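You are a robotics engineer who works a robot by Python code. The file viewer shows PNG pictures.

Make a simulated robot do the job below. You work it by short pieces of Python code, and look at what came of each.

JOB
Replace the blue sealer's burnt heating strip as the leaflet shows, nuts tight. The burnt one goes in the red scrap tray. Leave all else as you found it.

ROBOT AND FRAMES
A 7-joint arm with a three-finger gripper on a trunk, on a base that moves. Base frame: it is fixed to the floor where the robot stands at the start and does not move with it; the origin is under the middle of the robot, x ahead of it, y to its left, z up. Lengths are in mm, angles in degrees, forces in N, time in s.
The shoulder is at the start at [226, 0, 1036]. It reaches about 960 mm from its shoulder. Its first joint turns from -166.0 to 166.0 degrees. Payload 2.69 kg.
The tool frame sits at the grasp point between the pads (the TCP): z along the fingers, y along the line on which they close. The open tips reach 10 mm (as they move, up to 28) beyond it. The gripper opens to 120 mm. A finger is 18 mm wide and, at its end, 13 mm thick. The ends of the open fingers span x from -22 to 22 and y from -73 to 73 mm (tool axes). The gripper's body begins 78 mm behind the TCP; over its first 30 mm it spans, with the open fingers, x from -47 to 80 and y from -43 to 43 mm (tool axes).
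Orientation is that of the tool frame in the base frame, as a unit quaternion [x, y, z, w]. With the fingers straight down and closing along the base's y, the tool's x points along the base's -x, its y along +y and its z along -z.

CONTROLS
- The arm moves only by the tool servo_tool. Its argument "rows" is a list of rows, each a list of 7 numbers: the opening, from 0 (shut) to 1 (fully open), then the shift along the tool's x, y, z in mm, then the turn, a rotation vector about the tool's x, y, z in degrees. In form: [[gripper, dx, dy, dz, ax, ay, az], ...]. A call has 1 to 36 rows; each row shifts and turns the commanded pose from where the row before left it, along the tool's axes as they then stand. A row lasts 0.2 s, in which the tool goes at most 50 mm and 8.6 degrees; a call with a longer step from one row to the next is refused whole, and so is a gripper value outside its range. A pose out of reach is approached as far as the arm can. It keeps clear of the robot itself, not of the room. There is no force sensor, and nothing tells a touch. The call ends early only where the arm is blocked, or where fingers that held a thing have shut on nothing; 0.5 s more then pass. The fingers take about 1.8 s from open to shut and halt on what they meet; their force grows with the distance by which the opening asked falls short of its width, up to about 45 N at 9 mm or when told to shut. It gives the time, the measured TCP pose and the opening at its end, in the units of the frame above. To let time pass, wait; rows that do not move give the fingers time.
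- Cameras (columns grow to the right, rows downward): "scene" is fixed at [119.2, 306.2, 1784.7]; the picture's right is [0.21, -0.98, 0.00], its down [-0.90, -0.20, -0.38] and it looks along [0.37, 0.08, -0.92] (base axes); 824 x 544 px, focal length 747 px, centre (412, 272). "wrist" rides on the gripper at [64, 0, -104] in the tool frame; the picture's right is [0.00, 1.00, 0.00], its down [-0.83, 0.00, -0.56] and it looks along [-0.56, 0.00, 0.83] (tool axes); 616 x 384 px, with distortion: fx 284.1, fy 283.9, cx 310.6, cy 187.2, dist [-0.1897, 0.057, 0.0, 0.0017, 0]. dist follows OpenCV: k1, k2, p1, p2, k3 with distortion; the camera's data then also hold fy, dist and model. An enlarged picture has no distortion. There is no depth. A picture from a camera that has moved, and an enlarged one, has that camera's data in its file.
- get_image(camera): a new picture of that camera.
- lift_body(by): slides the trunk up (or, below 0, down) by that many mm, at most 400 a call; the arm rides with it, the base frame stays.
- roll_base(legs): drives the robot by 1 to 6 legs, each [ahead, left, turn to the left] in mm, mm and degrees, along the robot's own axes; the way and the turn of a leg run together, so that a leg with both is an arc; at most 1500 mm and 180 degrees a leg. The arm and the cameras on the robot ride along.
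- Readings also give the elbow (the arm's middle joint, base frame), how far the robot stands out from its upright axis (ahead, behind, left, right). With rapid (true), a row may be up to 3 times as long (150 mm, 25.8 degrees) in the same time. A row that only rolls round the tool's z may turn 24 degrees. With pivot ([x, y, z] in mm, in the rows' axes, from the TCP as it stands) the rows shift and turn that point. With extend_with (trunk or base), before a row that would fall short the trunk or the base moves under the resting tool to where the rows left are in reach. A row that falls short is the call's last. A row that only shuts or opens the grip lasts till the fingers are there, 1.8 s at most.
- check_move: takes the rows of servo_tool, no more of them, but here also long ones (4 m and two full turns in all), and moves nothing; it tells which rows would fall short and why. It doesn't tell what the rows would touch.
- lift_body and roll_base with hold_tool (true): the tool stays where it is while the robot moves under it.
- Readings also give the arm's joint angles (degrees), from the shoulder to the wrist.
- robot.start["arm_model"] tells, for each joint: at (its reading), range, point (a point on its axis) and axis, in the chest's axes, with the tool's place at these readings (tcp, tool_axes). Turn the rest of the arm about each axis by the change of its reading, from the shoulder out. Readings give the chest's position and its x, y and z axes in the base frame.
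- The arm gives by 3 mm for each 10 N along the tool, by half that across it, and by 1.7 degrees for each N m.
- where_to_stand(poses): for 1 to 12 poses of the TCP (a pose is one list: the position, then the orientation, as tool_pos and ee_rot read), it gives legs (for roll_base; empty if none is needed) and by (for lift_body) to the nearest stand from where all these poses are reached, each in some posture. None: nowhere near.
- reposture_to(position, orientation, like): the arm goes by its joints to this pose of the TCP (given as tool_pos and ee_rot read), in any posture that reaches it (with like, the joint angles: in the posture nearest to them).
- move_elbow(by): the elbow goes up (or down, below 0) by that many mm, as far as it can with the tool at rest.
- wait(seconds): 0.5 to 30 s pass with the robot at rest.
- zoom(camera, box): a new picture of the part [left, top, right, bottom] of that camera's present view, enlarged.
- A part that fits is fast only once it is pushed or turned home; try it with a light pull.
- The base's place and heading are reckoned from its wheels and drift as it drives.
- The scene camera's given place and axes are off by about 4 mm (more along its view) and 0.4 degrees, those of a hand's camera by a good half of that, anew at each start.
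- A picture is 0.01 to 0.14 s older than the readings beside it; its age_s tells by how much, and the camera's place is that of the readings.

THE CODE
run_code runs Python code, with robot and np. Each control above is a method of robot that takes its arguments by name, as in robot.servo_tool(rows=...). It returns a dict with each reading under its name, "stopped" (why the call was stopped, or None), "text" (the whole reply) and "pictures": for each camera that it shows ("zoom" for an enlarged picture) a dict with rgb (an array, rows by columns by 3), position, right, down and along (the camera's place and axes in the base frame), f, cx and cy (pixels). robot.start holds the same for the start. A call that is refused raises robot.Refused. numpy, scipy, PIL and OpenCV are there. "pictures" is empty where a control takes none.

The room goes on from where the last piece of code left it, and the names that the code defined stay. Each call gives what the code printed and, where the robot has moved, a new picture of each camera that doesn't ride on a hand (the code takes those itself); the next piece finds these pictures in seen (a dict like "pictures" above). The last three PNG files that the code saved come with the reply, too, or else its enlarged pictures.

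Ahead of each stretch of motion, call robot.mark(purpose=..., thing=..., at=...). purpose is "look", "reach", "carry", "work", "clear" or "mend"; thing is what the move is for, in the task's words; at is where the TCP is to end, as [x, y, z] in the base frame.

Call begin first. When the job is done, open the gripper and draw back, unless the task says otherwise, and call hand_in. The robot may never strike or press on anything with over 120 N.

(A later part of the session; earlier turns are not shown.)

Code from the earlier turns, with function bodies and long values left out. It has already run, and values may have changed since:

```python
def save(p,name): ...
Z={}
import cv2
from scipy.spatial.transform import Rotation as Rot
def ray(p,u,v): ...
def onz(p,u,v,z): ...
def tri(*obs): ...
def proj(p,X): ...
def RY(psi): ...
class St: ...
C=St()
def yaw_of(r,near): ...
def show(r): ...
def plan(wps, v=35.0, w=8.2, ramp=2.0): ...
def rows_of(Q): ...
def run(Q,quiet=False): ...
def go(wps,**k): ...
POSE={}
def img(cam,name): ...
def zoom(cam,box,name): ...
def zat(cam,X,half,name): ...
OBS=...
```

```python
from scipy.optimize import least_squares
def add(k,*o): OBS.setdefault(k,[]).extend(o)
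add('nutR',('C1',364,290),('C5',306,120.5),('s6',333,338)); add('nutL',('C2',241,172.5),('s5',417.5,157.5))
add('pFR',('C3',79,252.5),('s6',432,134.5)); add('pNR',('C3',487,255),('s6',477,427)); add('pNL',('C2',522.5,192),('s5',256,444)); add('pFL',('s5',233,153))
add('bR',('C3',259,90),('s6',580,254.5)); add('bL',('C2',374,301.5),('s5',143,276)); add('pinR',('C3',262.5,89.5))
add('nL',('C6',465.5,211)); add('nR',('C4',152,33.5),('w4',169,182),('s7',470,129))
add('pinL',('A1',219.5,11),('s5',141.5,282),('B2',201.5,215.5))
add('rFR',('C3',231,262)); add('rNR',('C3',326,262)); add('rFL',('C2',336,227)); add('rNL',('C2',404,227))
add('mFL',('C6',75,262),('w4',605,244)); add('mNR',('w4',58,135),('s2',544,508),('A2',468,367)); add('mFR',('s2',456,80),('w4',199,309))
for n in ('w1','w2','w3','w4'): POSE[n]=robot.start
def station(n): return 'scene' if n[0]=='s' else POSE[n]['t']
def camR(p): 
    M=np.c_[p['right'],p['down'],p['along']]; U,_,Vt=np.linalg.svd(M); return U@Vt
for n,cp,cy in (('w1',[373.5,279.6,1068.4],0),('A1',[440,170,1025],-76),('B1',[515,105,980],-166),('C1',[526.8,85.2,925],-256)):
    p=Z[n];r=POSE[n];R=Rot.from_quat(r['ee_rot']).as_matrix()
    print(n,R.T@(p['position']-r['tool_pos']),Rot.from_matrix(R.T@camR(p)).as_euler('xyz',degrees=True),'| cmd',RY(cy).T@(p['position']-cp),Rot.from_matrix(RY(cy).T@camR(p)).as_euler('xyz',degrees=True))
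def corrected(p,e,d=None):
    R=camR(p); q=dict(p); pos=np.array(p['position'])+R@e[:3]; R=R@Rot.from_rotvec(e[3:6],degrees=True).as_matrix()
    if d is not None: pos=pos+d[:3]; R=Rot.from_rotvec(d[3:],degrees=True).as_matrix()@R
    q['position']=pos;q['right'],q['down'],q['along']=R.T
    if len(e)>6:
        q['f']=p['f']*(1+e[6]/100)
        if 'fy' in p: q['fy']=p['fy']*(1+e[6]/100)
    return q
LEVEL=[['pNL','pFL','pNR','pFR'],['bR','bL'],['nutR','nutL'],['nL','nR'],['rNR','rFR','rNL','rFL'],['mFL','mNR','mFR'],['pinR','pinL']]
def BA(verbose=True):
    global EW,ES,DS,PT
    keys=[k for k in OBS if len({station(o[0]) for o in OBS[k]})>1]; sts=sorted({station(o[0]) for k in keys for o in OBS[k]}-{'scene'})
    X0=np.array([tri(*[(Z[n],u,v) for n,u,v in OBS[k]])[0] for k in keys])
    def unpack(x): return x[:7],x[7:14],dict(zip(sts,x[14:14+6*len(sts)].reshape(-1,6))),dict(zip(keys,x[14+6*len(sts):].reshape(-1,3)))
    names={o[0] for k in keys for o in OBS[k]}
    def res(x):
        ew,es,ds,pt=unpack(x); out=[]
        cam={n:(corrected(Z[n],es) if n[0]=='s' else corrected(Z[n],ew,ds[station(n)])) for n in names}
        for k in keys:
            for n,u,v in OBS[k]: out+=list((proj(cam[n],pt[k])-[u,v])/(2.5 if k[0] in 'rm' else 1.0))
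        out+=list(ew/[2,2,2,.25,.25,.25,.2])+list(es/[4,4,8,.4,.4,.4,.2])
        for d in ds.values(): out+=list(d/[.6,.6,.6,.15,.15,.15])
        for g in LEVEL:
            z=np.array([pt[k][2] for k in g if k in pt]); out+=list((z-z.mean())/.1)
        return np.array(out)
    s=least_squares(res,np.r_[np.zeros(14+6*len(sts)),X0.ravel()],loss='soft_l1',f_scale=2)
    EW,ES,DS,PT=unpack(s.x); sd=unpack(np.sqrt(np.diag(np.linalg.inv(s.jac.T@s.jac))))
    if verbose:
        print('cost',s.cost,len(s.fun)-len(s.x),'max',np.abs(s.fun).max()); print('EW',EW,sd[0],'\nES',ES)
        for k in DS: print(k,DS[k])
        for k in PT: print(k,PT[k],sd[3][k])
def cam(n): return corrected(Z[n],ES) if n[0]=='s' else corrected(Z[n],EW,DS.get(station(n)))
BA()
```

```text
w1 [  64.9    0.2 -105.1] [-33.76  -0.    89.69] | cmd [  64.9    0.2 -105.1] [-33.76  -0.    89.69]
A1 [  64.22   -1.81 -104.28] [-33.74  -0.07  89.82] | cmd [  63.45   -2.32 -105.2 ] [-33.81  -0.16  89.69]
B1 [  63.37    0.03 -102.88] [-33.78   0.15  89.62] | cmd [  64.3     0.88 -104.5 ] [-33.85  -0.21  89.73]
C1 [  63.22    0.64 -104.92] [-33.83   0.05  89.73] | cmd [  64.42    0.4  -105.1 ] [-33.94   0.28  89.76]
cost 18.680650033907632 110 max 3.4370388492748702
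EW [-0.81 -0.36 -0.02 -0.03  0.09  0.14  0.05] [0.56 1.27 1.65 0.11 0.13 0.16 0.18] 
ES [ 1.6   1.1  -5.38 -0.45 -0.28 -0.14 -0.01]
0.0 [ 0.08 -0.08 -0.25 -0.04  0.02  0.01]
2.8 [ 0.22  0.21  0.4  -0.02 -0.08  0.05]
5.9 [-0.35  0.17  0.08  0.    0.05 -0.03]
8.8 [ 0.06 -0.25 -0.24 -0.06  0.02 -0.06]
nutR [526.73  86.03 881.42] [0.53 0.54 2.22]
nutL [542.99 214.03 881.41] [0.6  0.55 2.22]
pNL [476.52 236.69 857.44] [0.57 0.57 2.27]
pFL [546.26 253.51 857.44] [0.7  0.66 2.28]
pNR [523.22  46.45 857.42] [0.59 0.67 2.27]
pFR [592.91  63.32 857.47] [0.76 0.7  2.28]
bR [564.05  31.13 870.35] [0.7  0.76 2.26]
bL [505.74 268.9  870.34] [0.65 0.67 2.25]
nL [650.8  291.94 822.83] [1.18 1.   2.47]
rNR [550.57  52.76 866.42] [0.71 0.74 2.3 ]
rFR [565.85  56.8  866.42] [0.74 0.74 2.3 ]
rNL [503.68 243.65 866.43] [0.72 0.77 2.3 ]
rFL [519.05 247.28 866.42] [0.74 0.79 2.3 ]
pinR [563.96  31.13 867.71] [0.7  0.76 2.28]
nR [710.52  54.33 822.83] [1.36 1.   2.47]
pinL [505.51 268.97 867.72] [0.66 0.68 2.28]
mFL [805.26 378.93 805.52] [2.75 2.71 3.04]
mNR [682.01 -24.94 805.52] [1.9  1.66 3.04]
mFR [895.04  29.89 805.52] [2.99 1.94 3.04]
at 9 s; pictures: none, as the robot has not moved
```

```python
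RC=Rot.from_euler('xyz',[-33.8,0,89.72],degrees=True).as_matrix(); TC=np.array([64.0,-0.2,-104.4])
def tool_of(p):
    R=camR(p)@RC.T; return np.array(p['position'])-R@TC,R
def intool(n):
    # corrected camera expressed in tool frame
    t,R=tool_of(Z[n]); q=corrected(Z[n],EW); q=dict(q); q['position']=R.T@(q['position']-t)
    for k in ('right','down','along'): q[k]=R.T@q[k]
    return q
def onplane(p,u,v,ax,val):
    o,d=ray(p,u,v); return o+d*(val-o[ax])/d[ax]
q=intool('C5'); print(q['position'])
for u,v in [(195,110),(202,183),(139,231),(153,315)]: print(onplane(q,u,v,1,-24.9))
for u,v in [(437,50),(429,130),(503,155),(490,253),(425,165),(417,230),(475,296),(461,370)]: print(onplane(q,u,v,1,24.9))
print(tool_of(Z['C5'])[0])
# nut's profile
c=cam('C2'); 
for z in (881.4,875,871,869,867,857.4): print(z,proj(c,[*(PT['nutL'][:2]+13.5*np.array([.24,-.97])),z]),proj(c,[*(PT['nutL'][:2]+7.5*np.array([.24,-.97])),z]))
d=PT['bL']-PT['bR'];print(np.linalg.norm(d),np.degrees(np.arctan2(-d[0],d[1])))
d=PT['nL']-PT['nR'];print(np.linalg.norm(d),np.degrees(np.arctan2(-d[0],d[1])))
c=cam('C5');print(np.linalg.norm(onz(c,252,120,881.4)-onz(c,361,120,881.4)),np.linalg.norm(onz(c,292,120,881.4)-onz(c,320,120,881.4)))
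```

```text
[  64.31   -1.01 -104.21]
[  9.42 -24.9   25.24]
[ -8.01 -24.9   24.76]
[ 13.32 -24.9  -27.2 ]
[ -2.14 -24.9  -27.39]
[22.62 24.9  24.63]
[ 5.73 24.9  23.49]
[ 25.2   24.9  -26.76]
[ 10.89  24.9  -29.04]
[-2.65 24.9  23.48]
[-20.25  24.9   24.13]
[  0.61  24.9  -26.04]
[-15.51  24.9  -25.92]
[525.81  84.78 925.85]
881.4 [233.82 127.49] [237.39 147.78]
875 [239.34 102.45] [242.74 122.63]
871 [242.66  87.39] [245.96 107.5 ]
869 [244.29  80.03] [247.54 100.1 ]
867 [245.89  72.77] [249.09  92.8 ]
857.4 [253.26  39.33] [256.26  59.17]
244.81388750106558 13.779749904368883
245.00716358337215 14.107726320448116
26.759807535315897 6.87398209554105
at 9 s; pictures: none, as the robot has not moved
```

```python
def where(name='tmp'):
    p=robot.get_image(camera='wrist')['pictures']['wrist']; t,R=tool_of(p)
    y=np.degrees(np.arctan2(-R[0,1],R[1,1])); y=C.psi+(y-C.psi+180)%360-180
    print('   cam-tool',t,'err',t-C.p,'yaw %.2f'%y,'tilt',np.degrees(R[:2,2])); return t,R
r=go([[527.2,86.2,896,-262,40]],v=15)
where()
zoom('wrist',[220,100,400,212],'D1'); zoom('scene',[590,240,730,332],'s9')
print(proj(cam('D1'),PT['nutR']))
```

```text
t 10.0 pos [527.2, 86.0, 896.9] yaw -261.97 tilt [ 0. -0.] grip 41.4 | cmd [527.2  86.2 896. ] -262.0 stopped None
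   q [57.1, 110.0, -78.8, 137.4, -68.5, 82.5, 162.9] elbow [436.5, -262.7, 1167.0] chest [126.9, -0.0, 1036.5]
   cam-tool [526.2   85.91 897.07] err [-1.   -0.29  1.07] yaw -262.10 tilt [0.11 0.08]
[310.41 208.06]
at 10 s; pictures: scene, D1.png, s9.png
```

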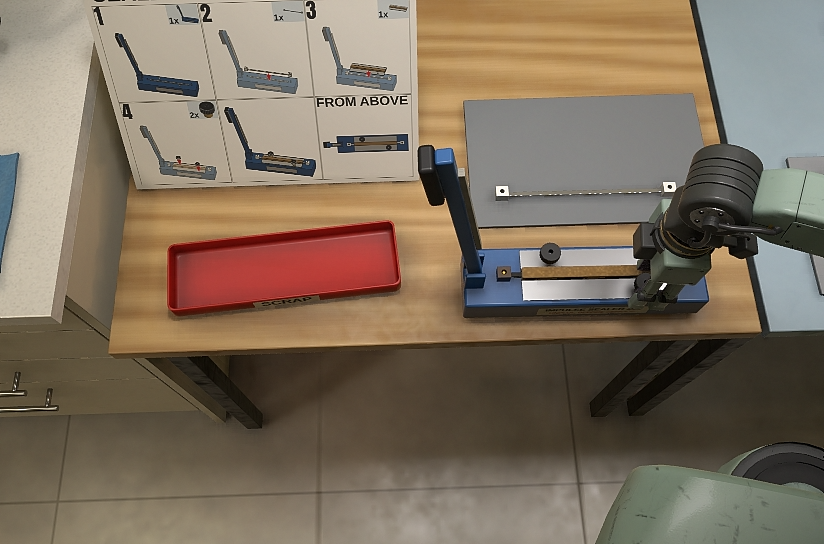

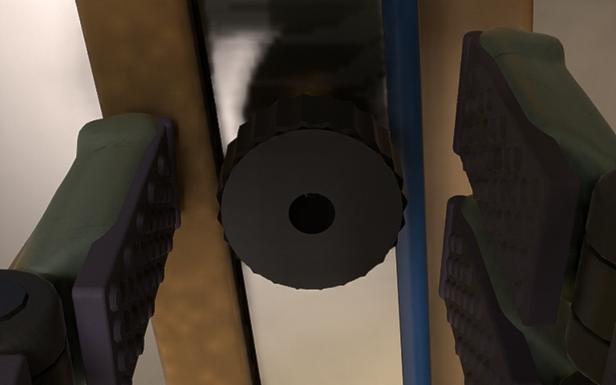

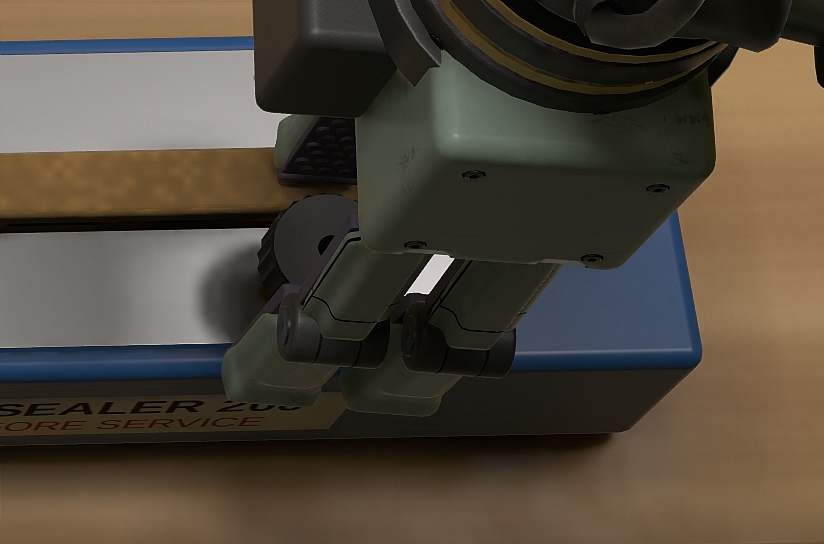

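```python
add('nutR',('D1',312,214))
def grip(mm,quiet=False): return run([[*C.p,C.psi,mm]],quiet)
def roll(dpsi,w=22.,quiet=False,ramp=2): return run(plan([[*C.p,C.psi+dpsi,C.g*120]],w=w,ramp=ramp),quiet)
robot.mark(purpose='work',thing='near nut (unscrew)',at=[527,86,896])
grip(17); where()
zoom('wrist',[220,100,400,212],'E1')
roll(90,w=16); where()
zoom('wrist',[220,100,400,212],'E2'); zoom('scene',[590,240,730,332],'s10')
```

```text
t 10.9 pos [528.6, 86.3, 896.7] yaw -261.97 tilt [0.15 0.17] grip 25.5 | cmd [527.2  86.2 896. ] -262.0 stopped None
   q [57.1, 110.0, -78.8, 137.4, -68.6, 82.5, 162.8] elbow [441.3, -261.7, 1165.9] chest [127.0, -0.0, 1036.5]
   cam-tool [527.05  84.76 897.4 ] err [-0.15 -1.44  1.4 ] yaw -261.96 tilt [0.22 0.12]
t 13.0 pos [528.7, 86.5, 897.4] yaw -172.32 tilt [0.1  0.24] grip 25.5 | cmd [527.2  86.2 896. ] -172.0 stopped None
   q [54.0, 97.6, -74.6, 137.2, -73.5, 94.5, 77.2] elbow [465.4, -267.1, 1093.1] chest [127.0, 0.3, 1036.6]
   cam-tool [527.57  87.46 897.71] err [0.37 1.26 1.71] yaw -172.36 tilt [0.04 0.31]
at 13 s; pictures: scene, E1.png, E2.png, s10.png
```

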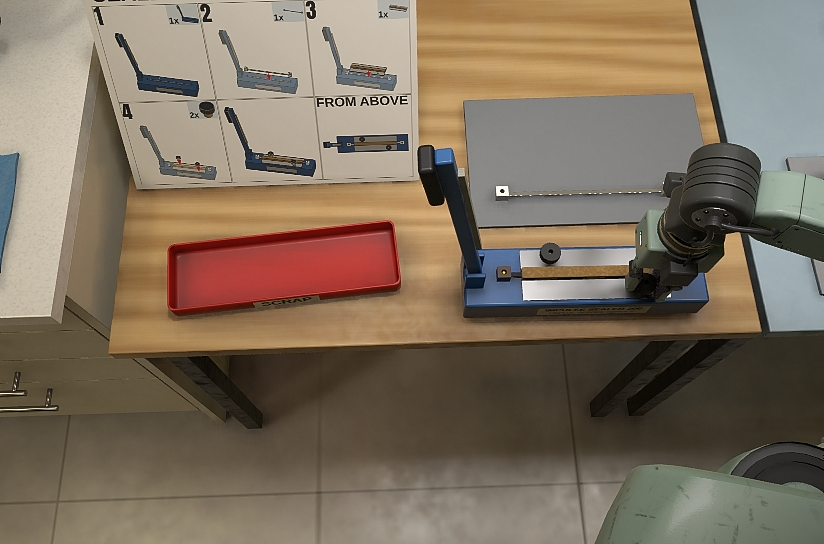

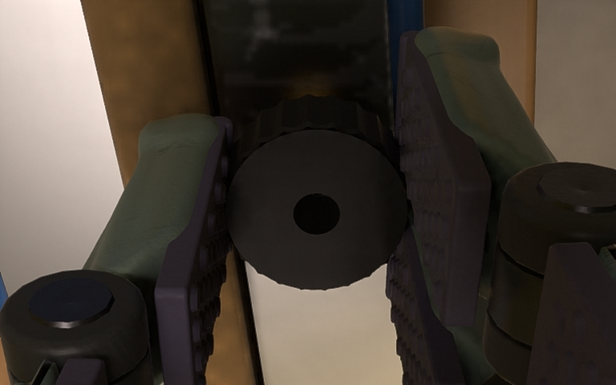

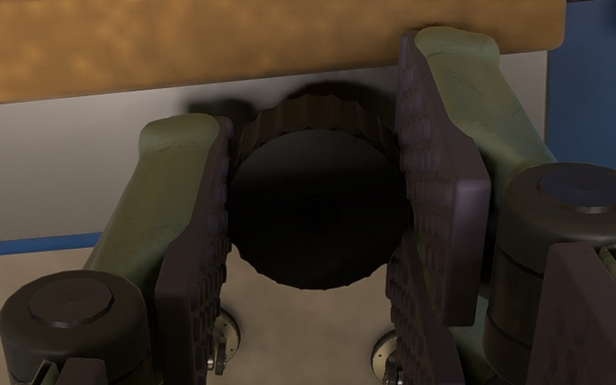

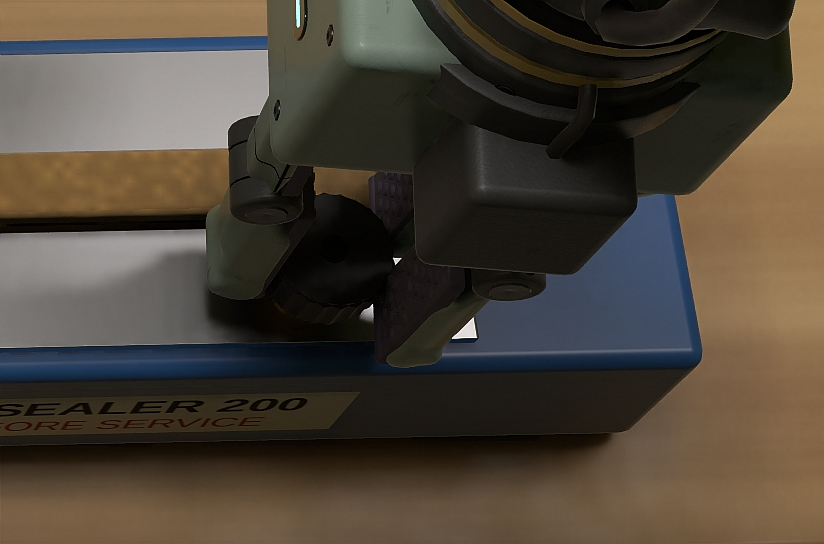

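```python
Q=np.r_[[[C.p[0],C.p[1],897.3,C.psi,17]]]
p0=C.p.copy(); C.p=Q[0,:3].copy(); Q2=plan([[*C.p,C.psi+238,17]],w=22); C.p=p0
run(np.r_[Q,Q2]); where()
img('wrist','F');zoom('wrist',[220,100,400,212],'F1'); zoom('scene',[590,240,730,332],'s11')
```

```text
t 16.2 pos [527.5, 86.2, 898.9] yaw 66.17 tilt [0.1  0.06] grip 25.5 | cmd [527.2  86.2 897.3] 66.0 stopped None
   q [52.0, 90.9, -71.7, 137.3, -75.8, 101.6, -159.3] elbow [471.7, -261.3, 1053.3] chest [125.7, 0.0, 1035.6]
   cam-tool [526.54  86.51 897.67] err [-0.66  0.31  0.37] yaw 66.15 tilt [ 0.08 -0.06]
at 16 s; pictures: scene, F.png, F1.png, s11.png
```

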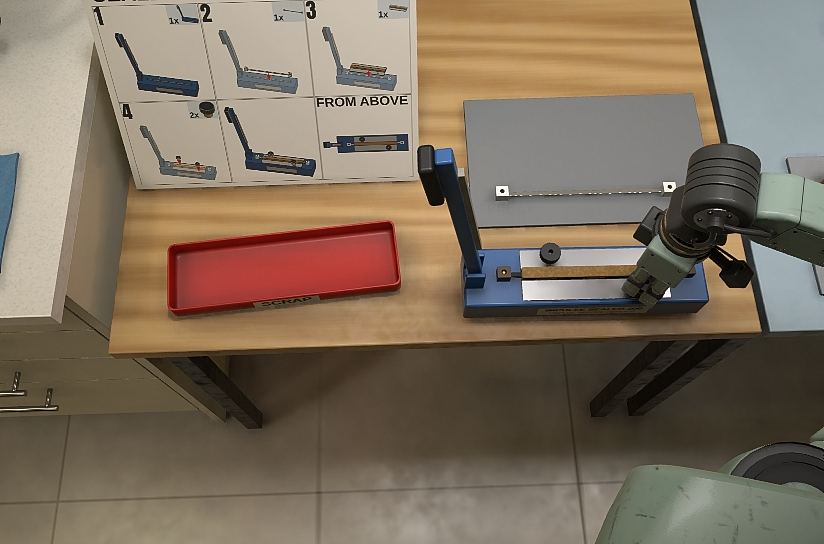

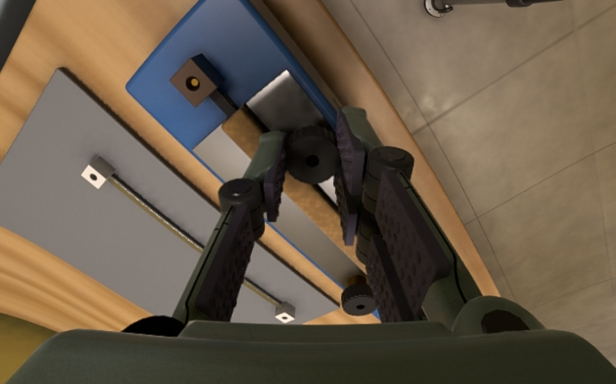

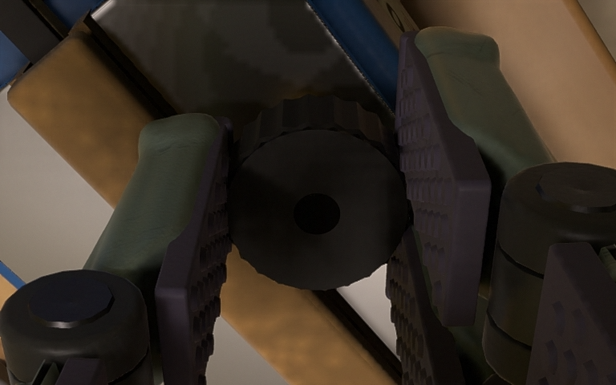

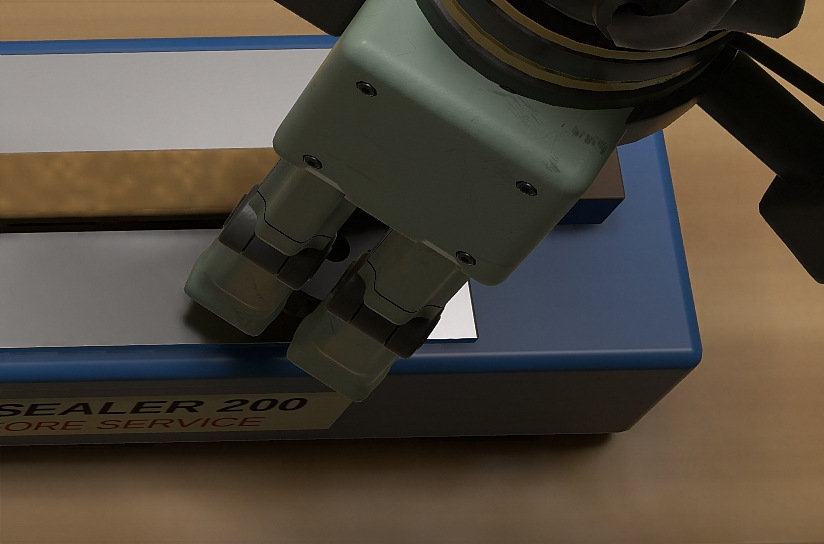

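```python
zoom('wrist',[150,40,330,152],'F2'); zoom('wrist',[250,250,390,337],'F3'); zoom('wrist',[40,135,160,210],'F4')
def shift(a,b,box):
    A=cv2.cvtColor(Z[a]['rgb'],cv2.COLOR_RGB2GRAY).astype(np.float32);B=cv2.cvtColor(Z[b]['rgb'],cv2.COLOR_RGB2GRAY).astype(np.float32)
    l,t,r_,b_=box; m=cv2.matchTemplate(B,A[t:b_,l:r_],cv2.TM_CCOEFF_NORMED); _,mx,_,(x,y)=cv2.minMaxLoc(m)
    def sub(a,b,c): return 0.5*(a-c)/(a-2*b+c)
    dx=sub(*m[y,x-1:x+2]) if 0<x<m.shape[1]-1 else 0; dy=sub(*m[y-1:y+2,x]) if 0<y<m.shape[0]-1 else 0
    return np.array([x+dx-l,y+dy-t,mx])
robot.mark(purpose='work',thing='near nut (light pull)',at=[527,86,901])
run([[C.p[0],C.p[1],900.8,C.psi,17]]); where()
zoom('wrist',[220,100,400,212],'G1'); zoom('scene',[590,240,730,332],'s12')
print('finger',shift('s11','s12',[200,200,330,330]),'sealer',shift('s11','s12',[600,320,730,440]),'nut in hand',shift('F1','G1',[260,150,380,260]))
```

```text
t 16.6 pos [527.5, 86.2, 898.9] yaw 66.17 tilt [0.03 0.16] grip 25.5 | cmd [527.2  86.2 900.8] 66.0 stopped None
   q [52.0, 90.9, -71.5, 137.3, -75.7, 101.6, -159.3] elbow [471.7, -261.3, 1053.3] chest [126.0, 0.1, 1035.2]
   cam-tool [526.57  86.57 897.69] err [-0.63  0.37 -3.11] yaw 66.18 tilt [ 0.06 -0.03]
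finger [ 0.15 -0.01  0.99] sealer [0. 0. 1.] nut in hand [ 0.04 -0.02  0.99]
at 17 s; pictures: scene, F4.png, G1.png, s12.png
```

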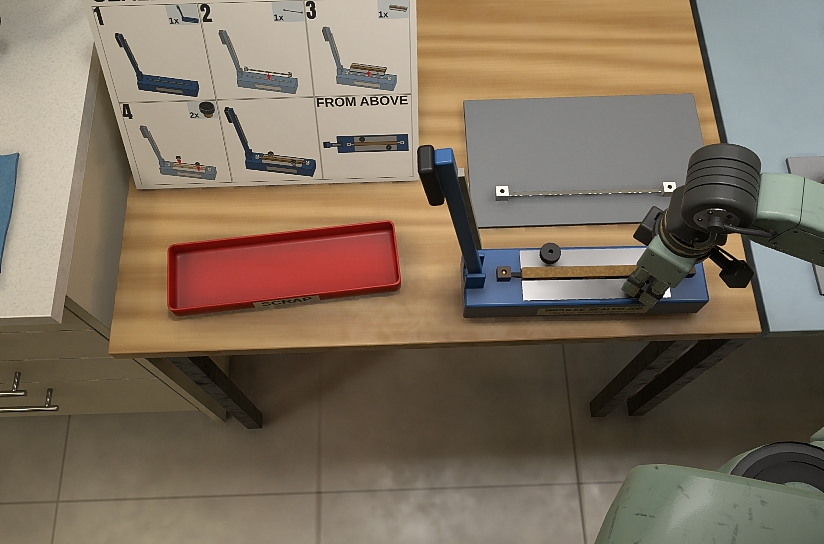

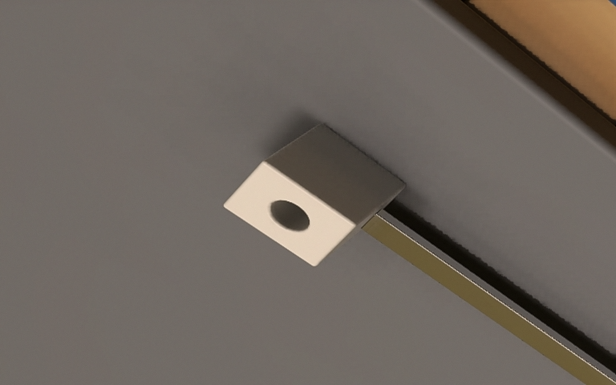

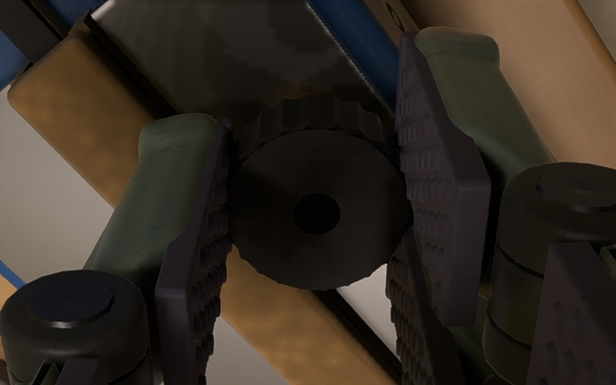

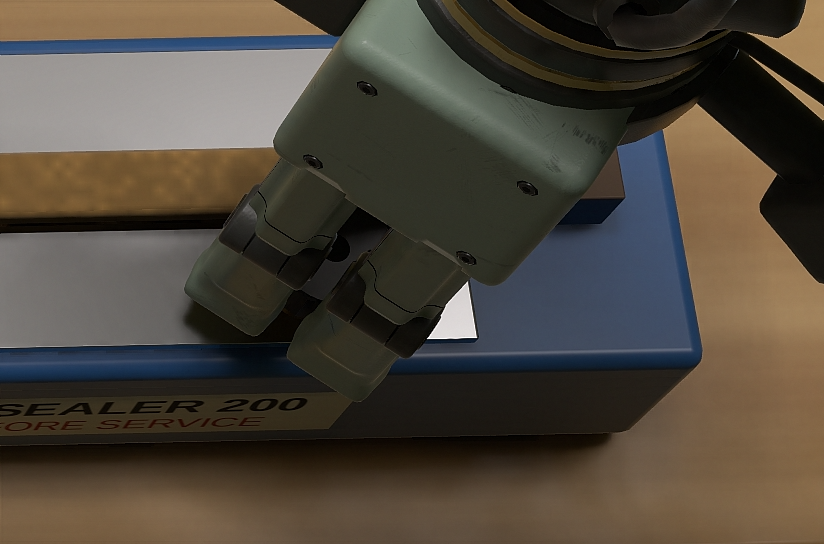

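```python
def seq(*items):
    # items: ('z',z) ('g',mm) ('r',dpsi[,w]) ('go',wps,kw)
    sv=(C.p.copy(),C.psi,C.g); out=[]
    for it in items:
        if it[0]=='z': q=np.array([[C.p[0],C.p[1],it[1],C.psi,C.g*120]])
        elif it[0]=='g': q=np.array([[*C.p,C.psi,it[1]]])
        elif it[0]=='r': q=plan([[*C.p,C.psi+it[1],C.g*120]],w=it[2] if len(it)>2 else 23,ramp=1)
        else: q=plan(it[1],**(it[2] if len(it)>2 else {}))
        out.append(q); C.p=q[-1,:3].copy();C.psi=q[-1,3];C.g=q[-1,4]/120
    C.p,C.psi,C.g=sv
    return np.concatenate(out)
robot.mark(purpose='work',thing='near nut (unscrew)',at=[527,86,897])
run(seq(('z',897.0),('g',38),('r',-320))); where()
zoom('wrist',[220,100,400,212],'H1'); zoom('scene',[590,240,730,332],'s13');zoom('wrist',[200,0,360,100],'H2')
print(shift('s8','s13',[262,205,325,275]))
```

```text
t 20.6 pos [526.8, 86.7, 897.8] yaw -254.15 tilt [0.16 0.02] grip 38.2 | cmd [527.2  86.2 897. ] -254.0 stopped None
   q [57.5, 111.0, -78.9, 137.4, -67.8, 81.8, 154.5] elbow [433.4, -264.8, 1170.6] chest [125.6, -0.1, 1037.2]
   cam-tool [524.89  84.54 898.46] err [-2.31 -1.66  1.46] yaw -254.06 tilt [0.09 0.09]
[ 0.91 -1.18  0.86]
at 21 s; pictures: scene, H1.png, s13.png, H2.png
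```

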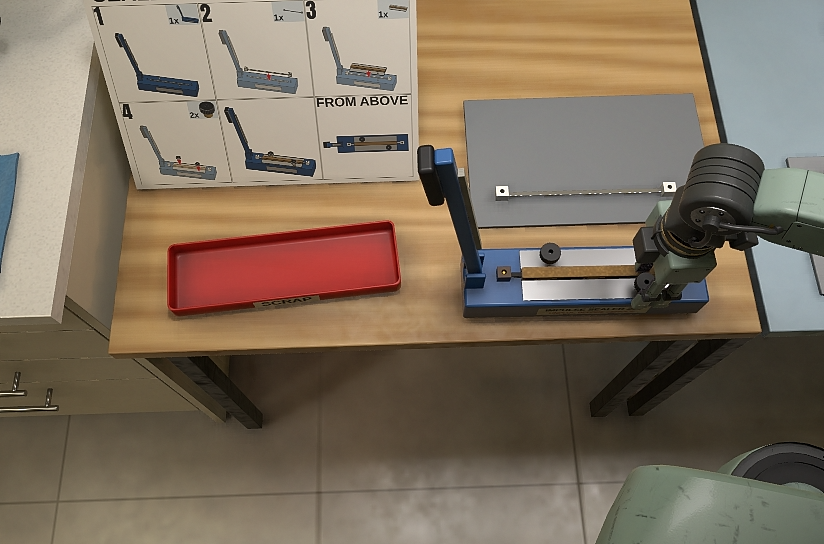

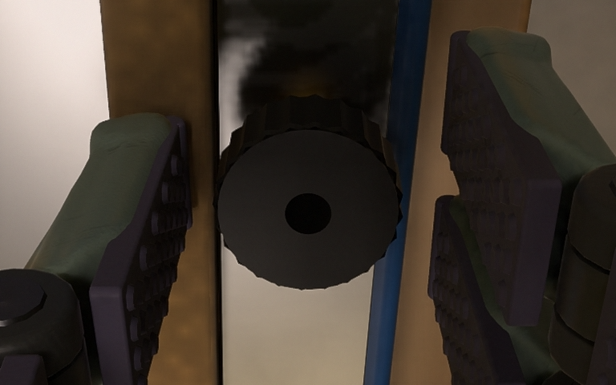

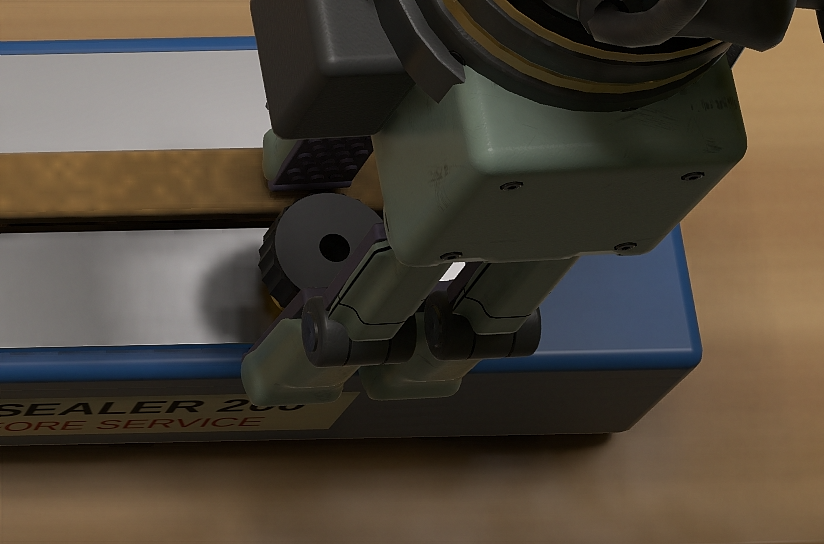

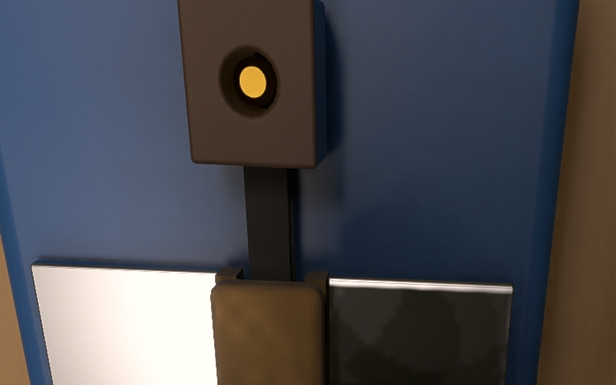

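View /workdir/runs/start0/F2.png

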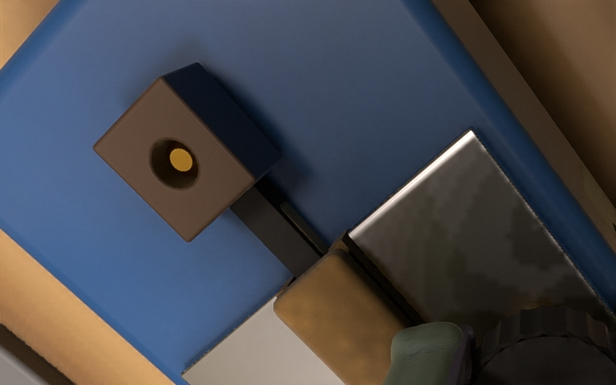

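View /workdir/runs/start0/F3.png

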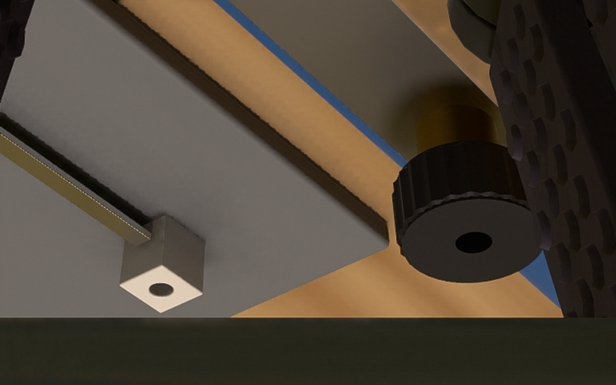

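```python
add('bR',('F2',174.5,163.5),('H2',249.5,81.5)); add('pinR',('F2',181,160),('H2',253,82)); add('pNR',('F2',471.5,131),('H2',512.5,287)); add('pFR',('F2',182,375),('H2',31.5,265))
add('nutL',('F3',473.5,242.5)); add('nL',('F3',161,289.5)); add('nR',('F4',289.5,215.5))
run(seq(('g',17),('z',900),('r',110))); where(); zoom('wrist',[220,100,400,212],'I1'); zoom('scene',[590,240,730,332],'s14')
```

```text
t 23.3 pos [528.0, 87.6, 898.8] yaw -144.00 tilt [0.07 0.14] grip 25.1 | cmd [527.2  86.2 900. ] -144.0 stopped None
   q [53.2, 95.4, -73.4, 137.1, -74.1, 97.0, 49.7] elbow [465.5, -267.0, 1079.6] chest [125.9, 0.1, 1035.3]
   cam-tool [527.28  87.93 898.53] err [ 0.08  1.73 -1.47] yaw -143.99 tilt [0.02 0.23]
at 23 s; pictures: scene, I1.png, s14.png
```

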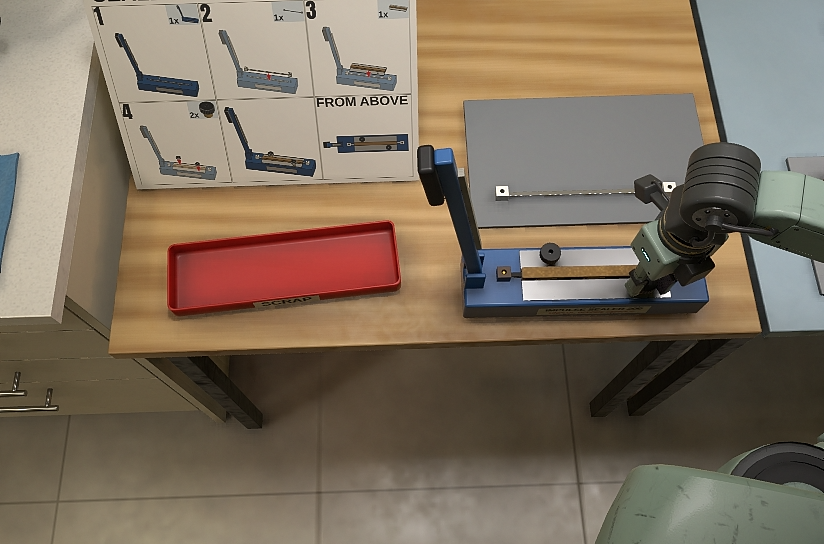

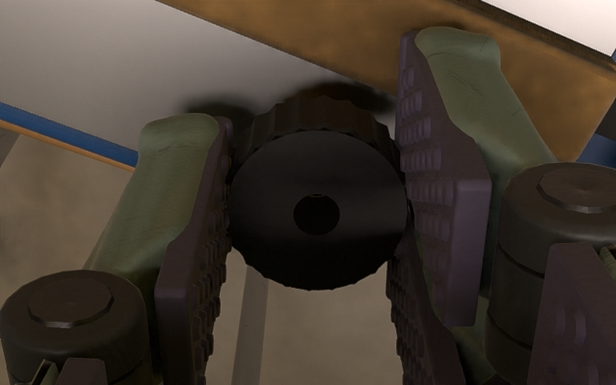

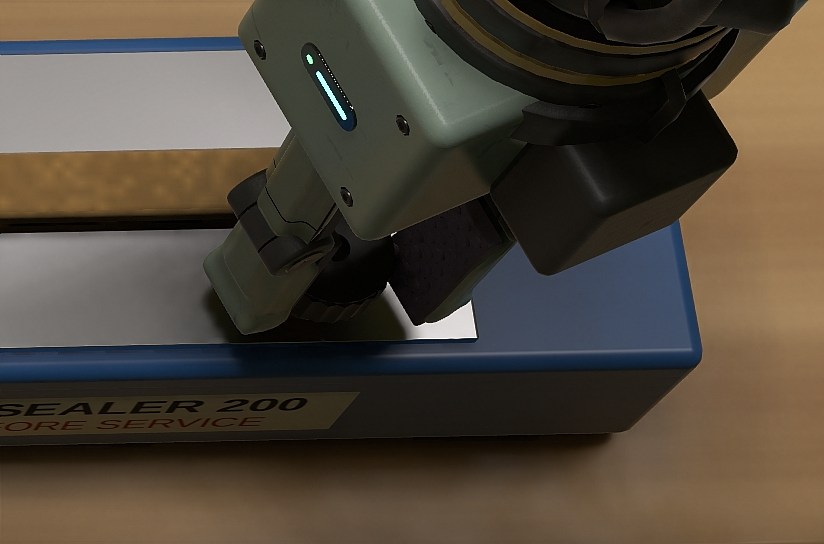

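```python
r=run(seq(('z',901),('r',125))); t,_=where()
if (t[2]+r['tool_pos'][2])/2<900.7:
    r=run(seq(('r',87))); where()
zoom('wrist',[220,100,400,212],'I2'); zoom('scene',[590,240,730,332],'s15')
```

```text
t 25.2 pos [526.1, 86.0, 899.1] yaw -19.23 tilt [-0.34  0.06] grip 25.1 | cmd [527.2  86.2 901. ] -19.0 stopped None
   q [52.8, 94.1, -72.8, 137.0, -74.1, 98.5, -74.9] elbow [469.9, -263.0, 1071.1] chest [125.8, 0.0, 1035.5]
   cam-tool [526.53  85.57 898.88] err [-0.67 -0.63 -2.12] yaw -19.02 tilt [-0.41 -0.03]
t 26.7 pos [527.1, 84.8, 900.1] yaw 67.83 tilt [-0.03 -0.16] grip 25.1 | cmd [527.2  86.2 901. ] 68.0 stopped None
   q [51.8, 91.0, -71.5, 137.1, -75.4, 101.9, -160.9] elbow [472.2, -258.9, 1054.0] chest [126.0, 0.0, 1035.0]
   cam-tool [526.9   84.55 899.19] err [-0.3  -1.65 -1.81] yaw 67.74 tilt [-0.03 -0.19]
at 27 s; pictures: scene, I2.png, s15.png
```

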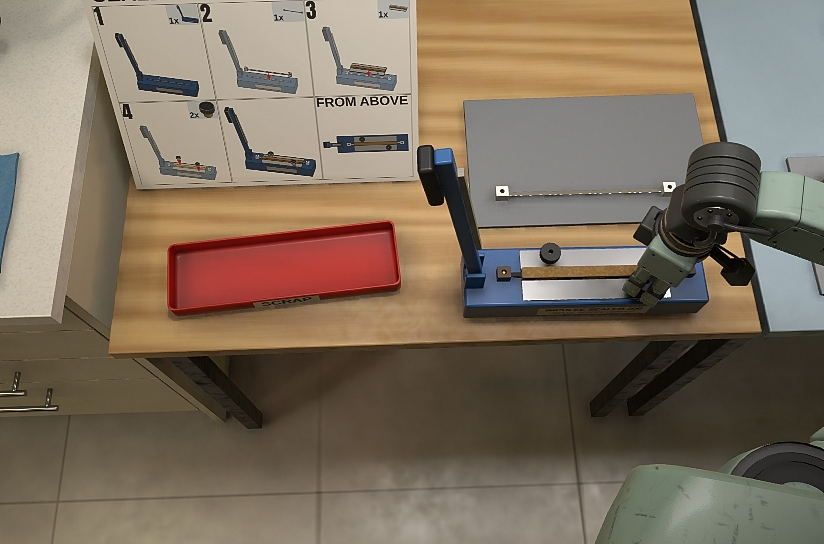

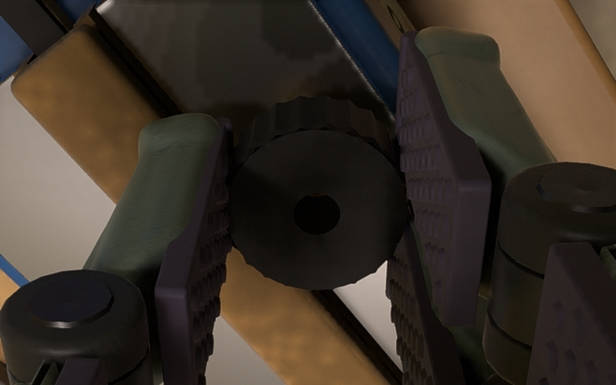

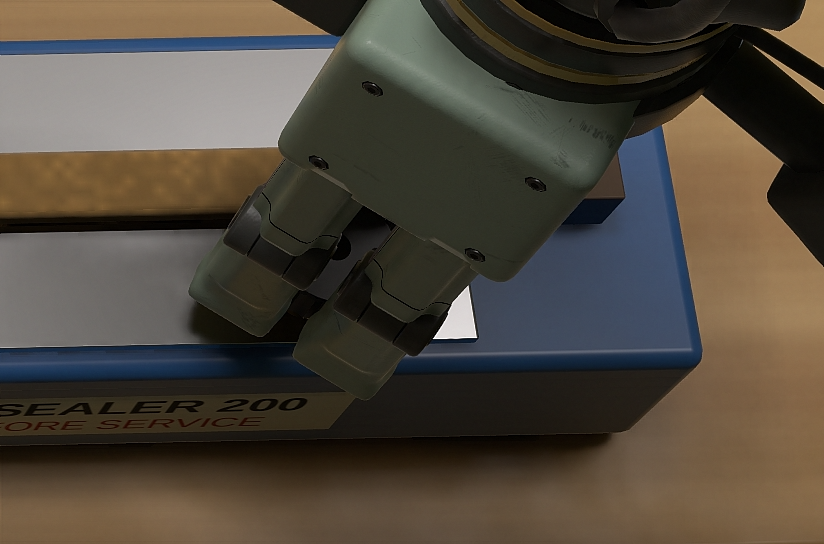

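```python
def zerr(r):
    t,_=where(); e=(t[2]+r['tool_pos'][2])/2-C.p[2]; print('   zerr %.2f'%e); return e
run(seq(('z',898.0),('g',38),('r',-326)))
zoom('wrist',[220,100,400,212],'J0'); zoom('scene',[590,240,730,332],'s16'); print(shift('s8','s16',[300,225,355,265]))
r=run(seq(('g',17),('z',901.7),('r',110)))
if zerr(r)<-0.5:
    r=run(seq(('r',110)))
    if zerr(r)<-0.5:
        r=run(seq(('z',902.3),('r',106))); zerr(r)
zoom('wrist',[220,100,400,212],'J1'); zoom('scene',[590,240,730,332],'s17')
```

```text
t 31.3 pos [527.1, 85.2, 897.8] yaw -258.07 tilt [-0.02  0.16] grip 38.0 | cmd [527.2  86.2 898. ] -258.0 stopped None
   q [57.7, 112.4, -79.3, 137.4, -67.1, 80.5, 158.0] elbow [433.9, -261.3, 1180.7] chest [126.3, 1.0, 1036.3]
[ 1.88 -3.26  0.78]
t 34.0 pos [528.6, 87.5, 899.5] yaw -148.09 tilt [-0.17  0.19] grip 25.1 | cmd [527.2  86.2 901.7] -148.0 stopped None
   q [53.5, 96.2, -73.6, 137.1, -73.7, 96.3, 53.5] elbow [463.7, -265.8, 1087.8] chest [126.8, 1.3, 1035.8]
   cam-tool [527.36  87.15 898.22] err [ 0.16  0.95 -3.48] yaw -148.22 tilt [-0.02  0.18]
   zerr -2.84
t 35.5 pos [527.1, 87.4, 900.1] yaw -37.92 tilt [-0.14  0.29] grip 25.1 | cmd [527.2  86.2 901.7] -38.0 stopped None
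   q [53.8, 96.8, -73.8, 137.2, -73.3, 95.7, -56.7] elbow [466.3, -267.0, 1086.5] chest [127.4, 1.2, 1036.5]
   cam-tool [526.27  85.05 899.71] err [-0.93 -1.15 -1.99] yaw -37.99 tilt [-0.21  0.16]
   zerr -1.80
t 37.3 pos [528.1, 85.2, 900.3] yaw 68.24 tilt [ 0.03 -0.25] grip 25.1 | cmd [527.2  86.2 902.3] 68.0 stopped None
   q [51.8, 91.1, -71.6, 137.2, -75.6, 101.7, -161.2] elbow [473.2, -257.9, 1054.3] chest [127.3, 1.0, 1036.5]
   cam-tool [527.74  84.36 899.39] err [ 0.54 -1.84 -2.91] yaw 68.25 tilt [ 0.  -0.3]
   zerr -2.46
at 37 s; pictures: scene, s16.png, J1.png, s17.png
```

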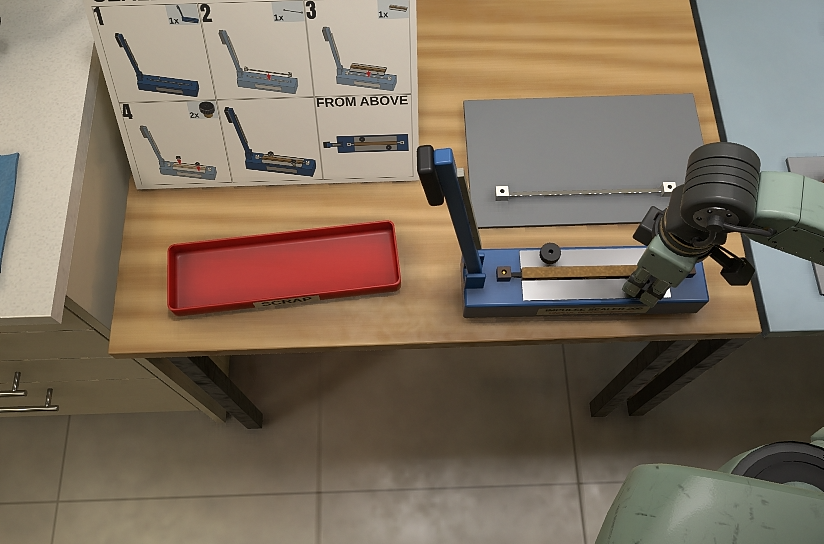

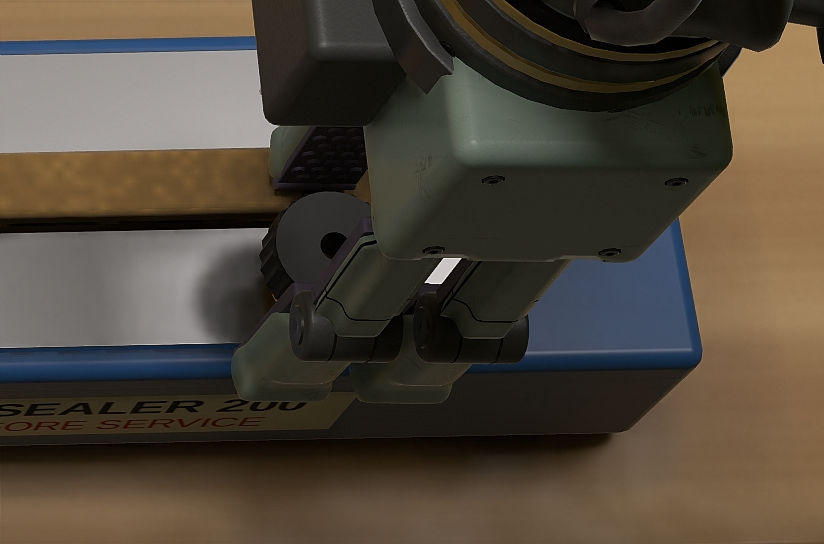

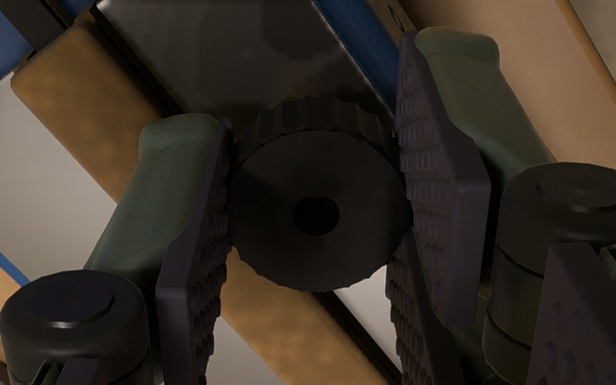

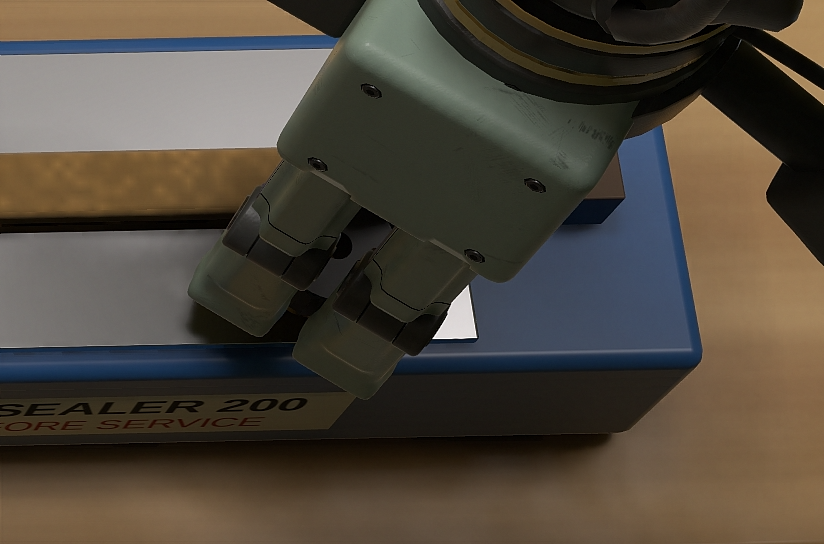

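```python
run(seq(('z',898.8),('g',38),('r',-326)))
zoom('wrist',[220,100,400,212],'J0'); zoom('scene',[590,240,730,332],'s18'); print(shift('s16','s18',[275,195,335,255]))
r=run(seq(('g',17),('z',902.7),('r',125)))
if zerr(r)<-0.5:
    r=run(seq(('r',100)))
    if zerr(r)<-0.5:
        r=run(seq(('z',903.2),('r',101))); zerr(r)
zoom('wrist',[220,100,400,212],'J1'); zoom('scene',[590,240,730,332],'s19')
```

```text
t 41.7 pos [527.1, 84.8, 900.5] yaw -258.07 tilt [ 0.18 -0.14] grip 37.8 | cmd [527.2  86.2 898.8] -258.0 stopped None
   q [57.7, 112.8, -79.2, 137.3, -66.8, 80.4, 157.8] elbow [429.7, -259.5, 1179.9] chest [124.6, -0.6, 1036.2]
[ 0.97 -1.23  0.95]
t 44.6 pos [527.5, 87.9, 900.2] yaw -133.08 tilt [0.01 0.26] grip 25.2 | cmd [527.2  86.2 902.7] -133.0 stopped None
   q [53.5, 95.8, -73.4, 137.2, -73.9, 96.5, 38.6] elbow [466.3, -269.1, 1081.0] chest [126.6, 0.1, 1038.4]
   cam-tool [526.64  86.19 898.94] err [-0.56 -0.01 -3.76] yaw -133.03 tilt [0.09 0.23]
   zerr -3.13
t 46.1 pos [528.4, 86.4, 900.4] yaw -32.52 tilt [-0.3   0.21] grip 25.1 | cmd [527.2  86.2 902.7] -33.0 stopped None
   q [53.0, 94.3, -72.8, 137.1, -74.0, 98.2, -61.5] elbow [466.9, -264.1, 1073.4] chest [126.5, 0.0, 1038.4]
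   cam-tool [526.36  86.14 901.5 ] err [-0.84 -0.06 -1.2 ] yaw -32.56 tilt [-0.43  0.34]
   zerr -1.75
t 47.9 pos [527.5, 85.3, 900.7] yaw 67.98 tilt [-0.03 -0.16] grip 25.1 | cmd [527.2  86.2 903.2] 68.0 stopped None
   q [52.4, 92.9, -72.0, 137.2, -74.8, 100.0, -161.4] elbow [471.2, -263.8, 1068.0] chest [126.8, -0.1, 1038.0]
   cam-tool [527.57  86.35 900.82] err [ 0.37  0.15 -2.38] yaw 68.01 tilt [-0.06 -0.15]
   zerr -2.44
at 48 s; pictures: scene, s18.png, J1.png, s19.png
```

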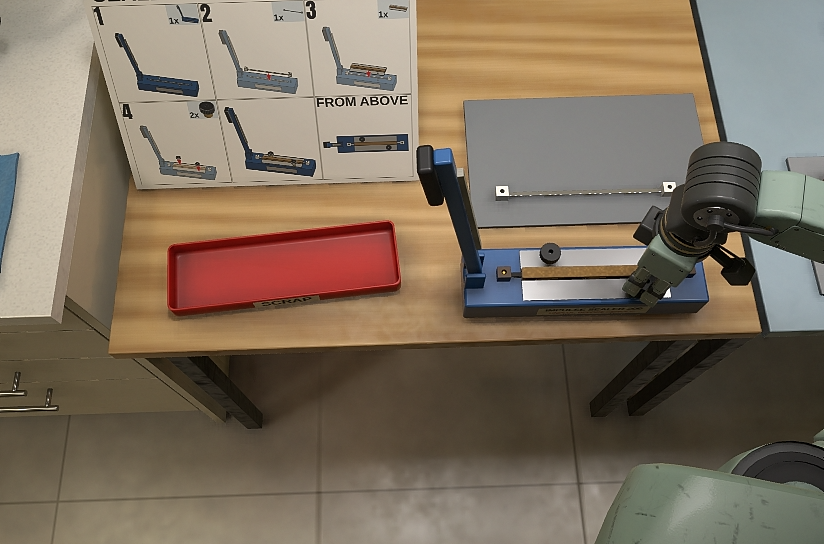

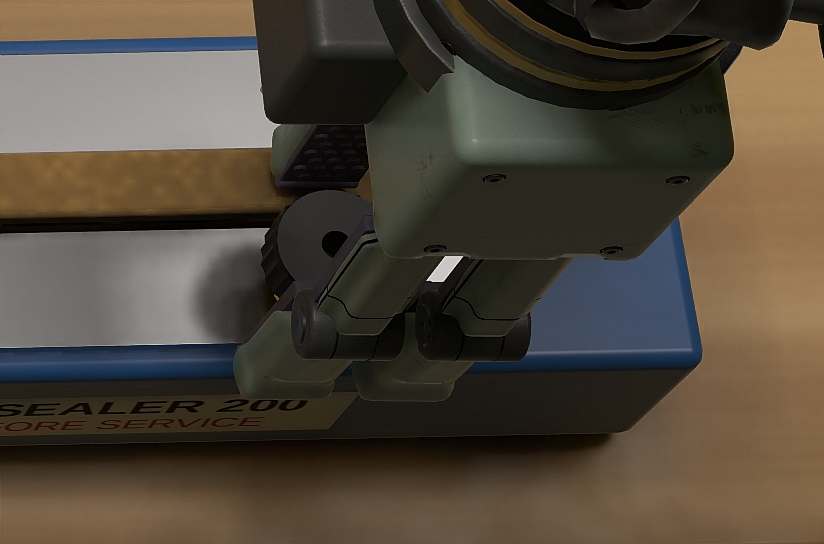

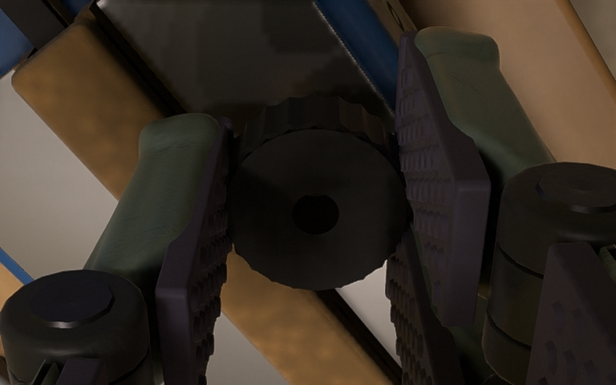

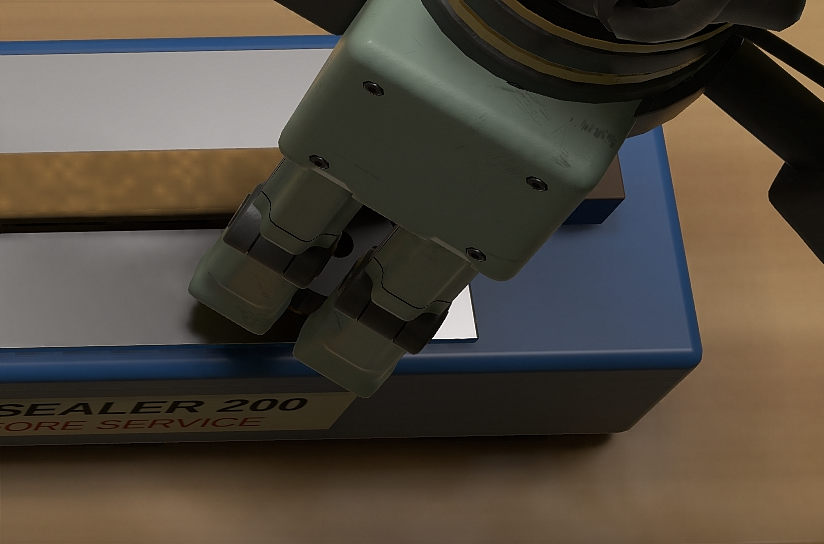

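```python
zg=898.8; total=1302; prev='s18'
def stroke_out(zg,tag,span=326):
    run(seq(('z',zg),('g',38),('r',-span)),True)
    zoom('scene',SB,'s_'+tag); zoom('wrist',[220,100,400,212],'K0')
    r=run(seq(('g',17),('z',zg+4.2),('r',span)),True)
    print(r['t'],r['stopped'],r['grip_width'],r['joint angles'][6],'yaw %.1f'%yaw_of(r,C.psi),r['elbow'])
    return zerr(r),r
SB=[590,240,730,332]
for i in range(2):
    zg+=0.9; e,r=stroke_out(zg,'a%d'%i); total+=326
    print(total,shift(prev,'s_a%d'%i,[275,195,335,255]),shift('J0','K0',[250,150,370,280])); prev='s_a%d'%i
    if e>-0.8 or r['stopped']: break
zoom('wrist',[220,100,400,212],'J1'); zoom('scene',SB,'s20')
```

```text
56.7 None 25.1 -161.8 yaw 68.1 [472.6, -264.3, 1065.3]
   cam-tool [527.22  85.35 904.81] err [ 0.02 -0.85  0.91] yaw 68.09 tilt [-0.09  0.05]
   zerr 1.21
1628 [ 0.91 -1.27  0.94] [-1.94  2.75  0.97]
at 57 s; pictures: scene, K0.png, J1.png, s20.png
```

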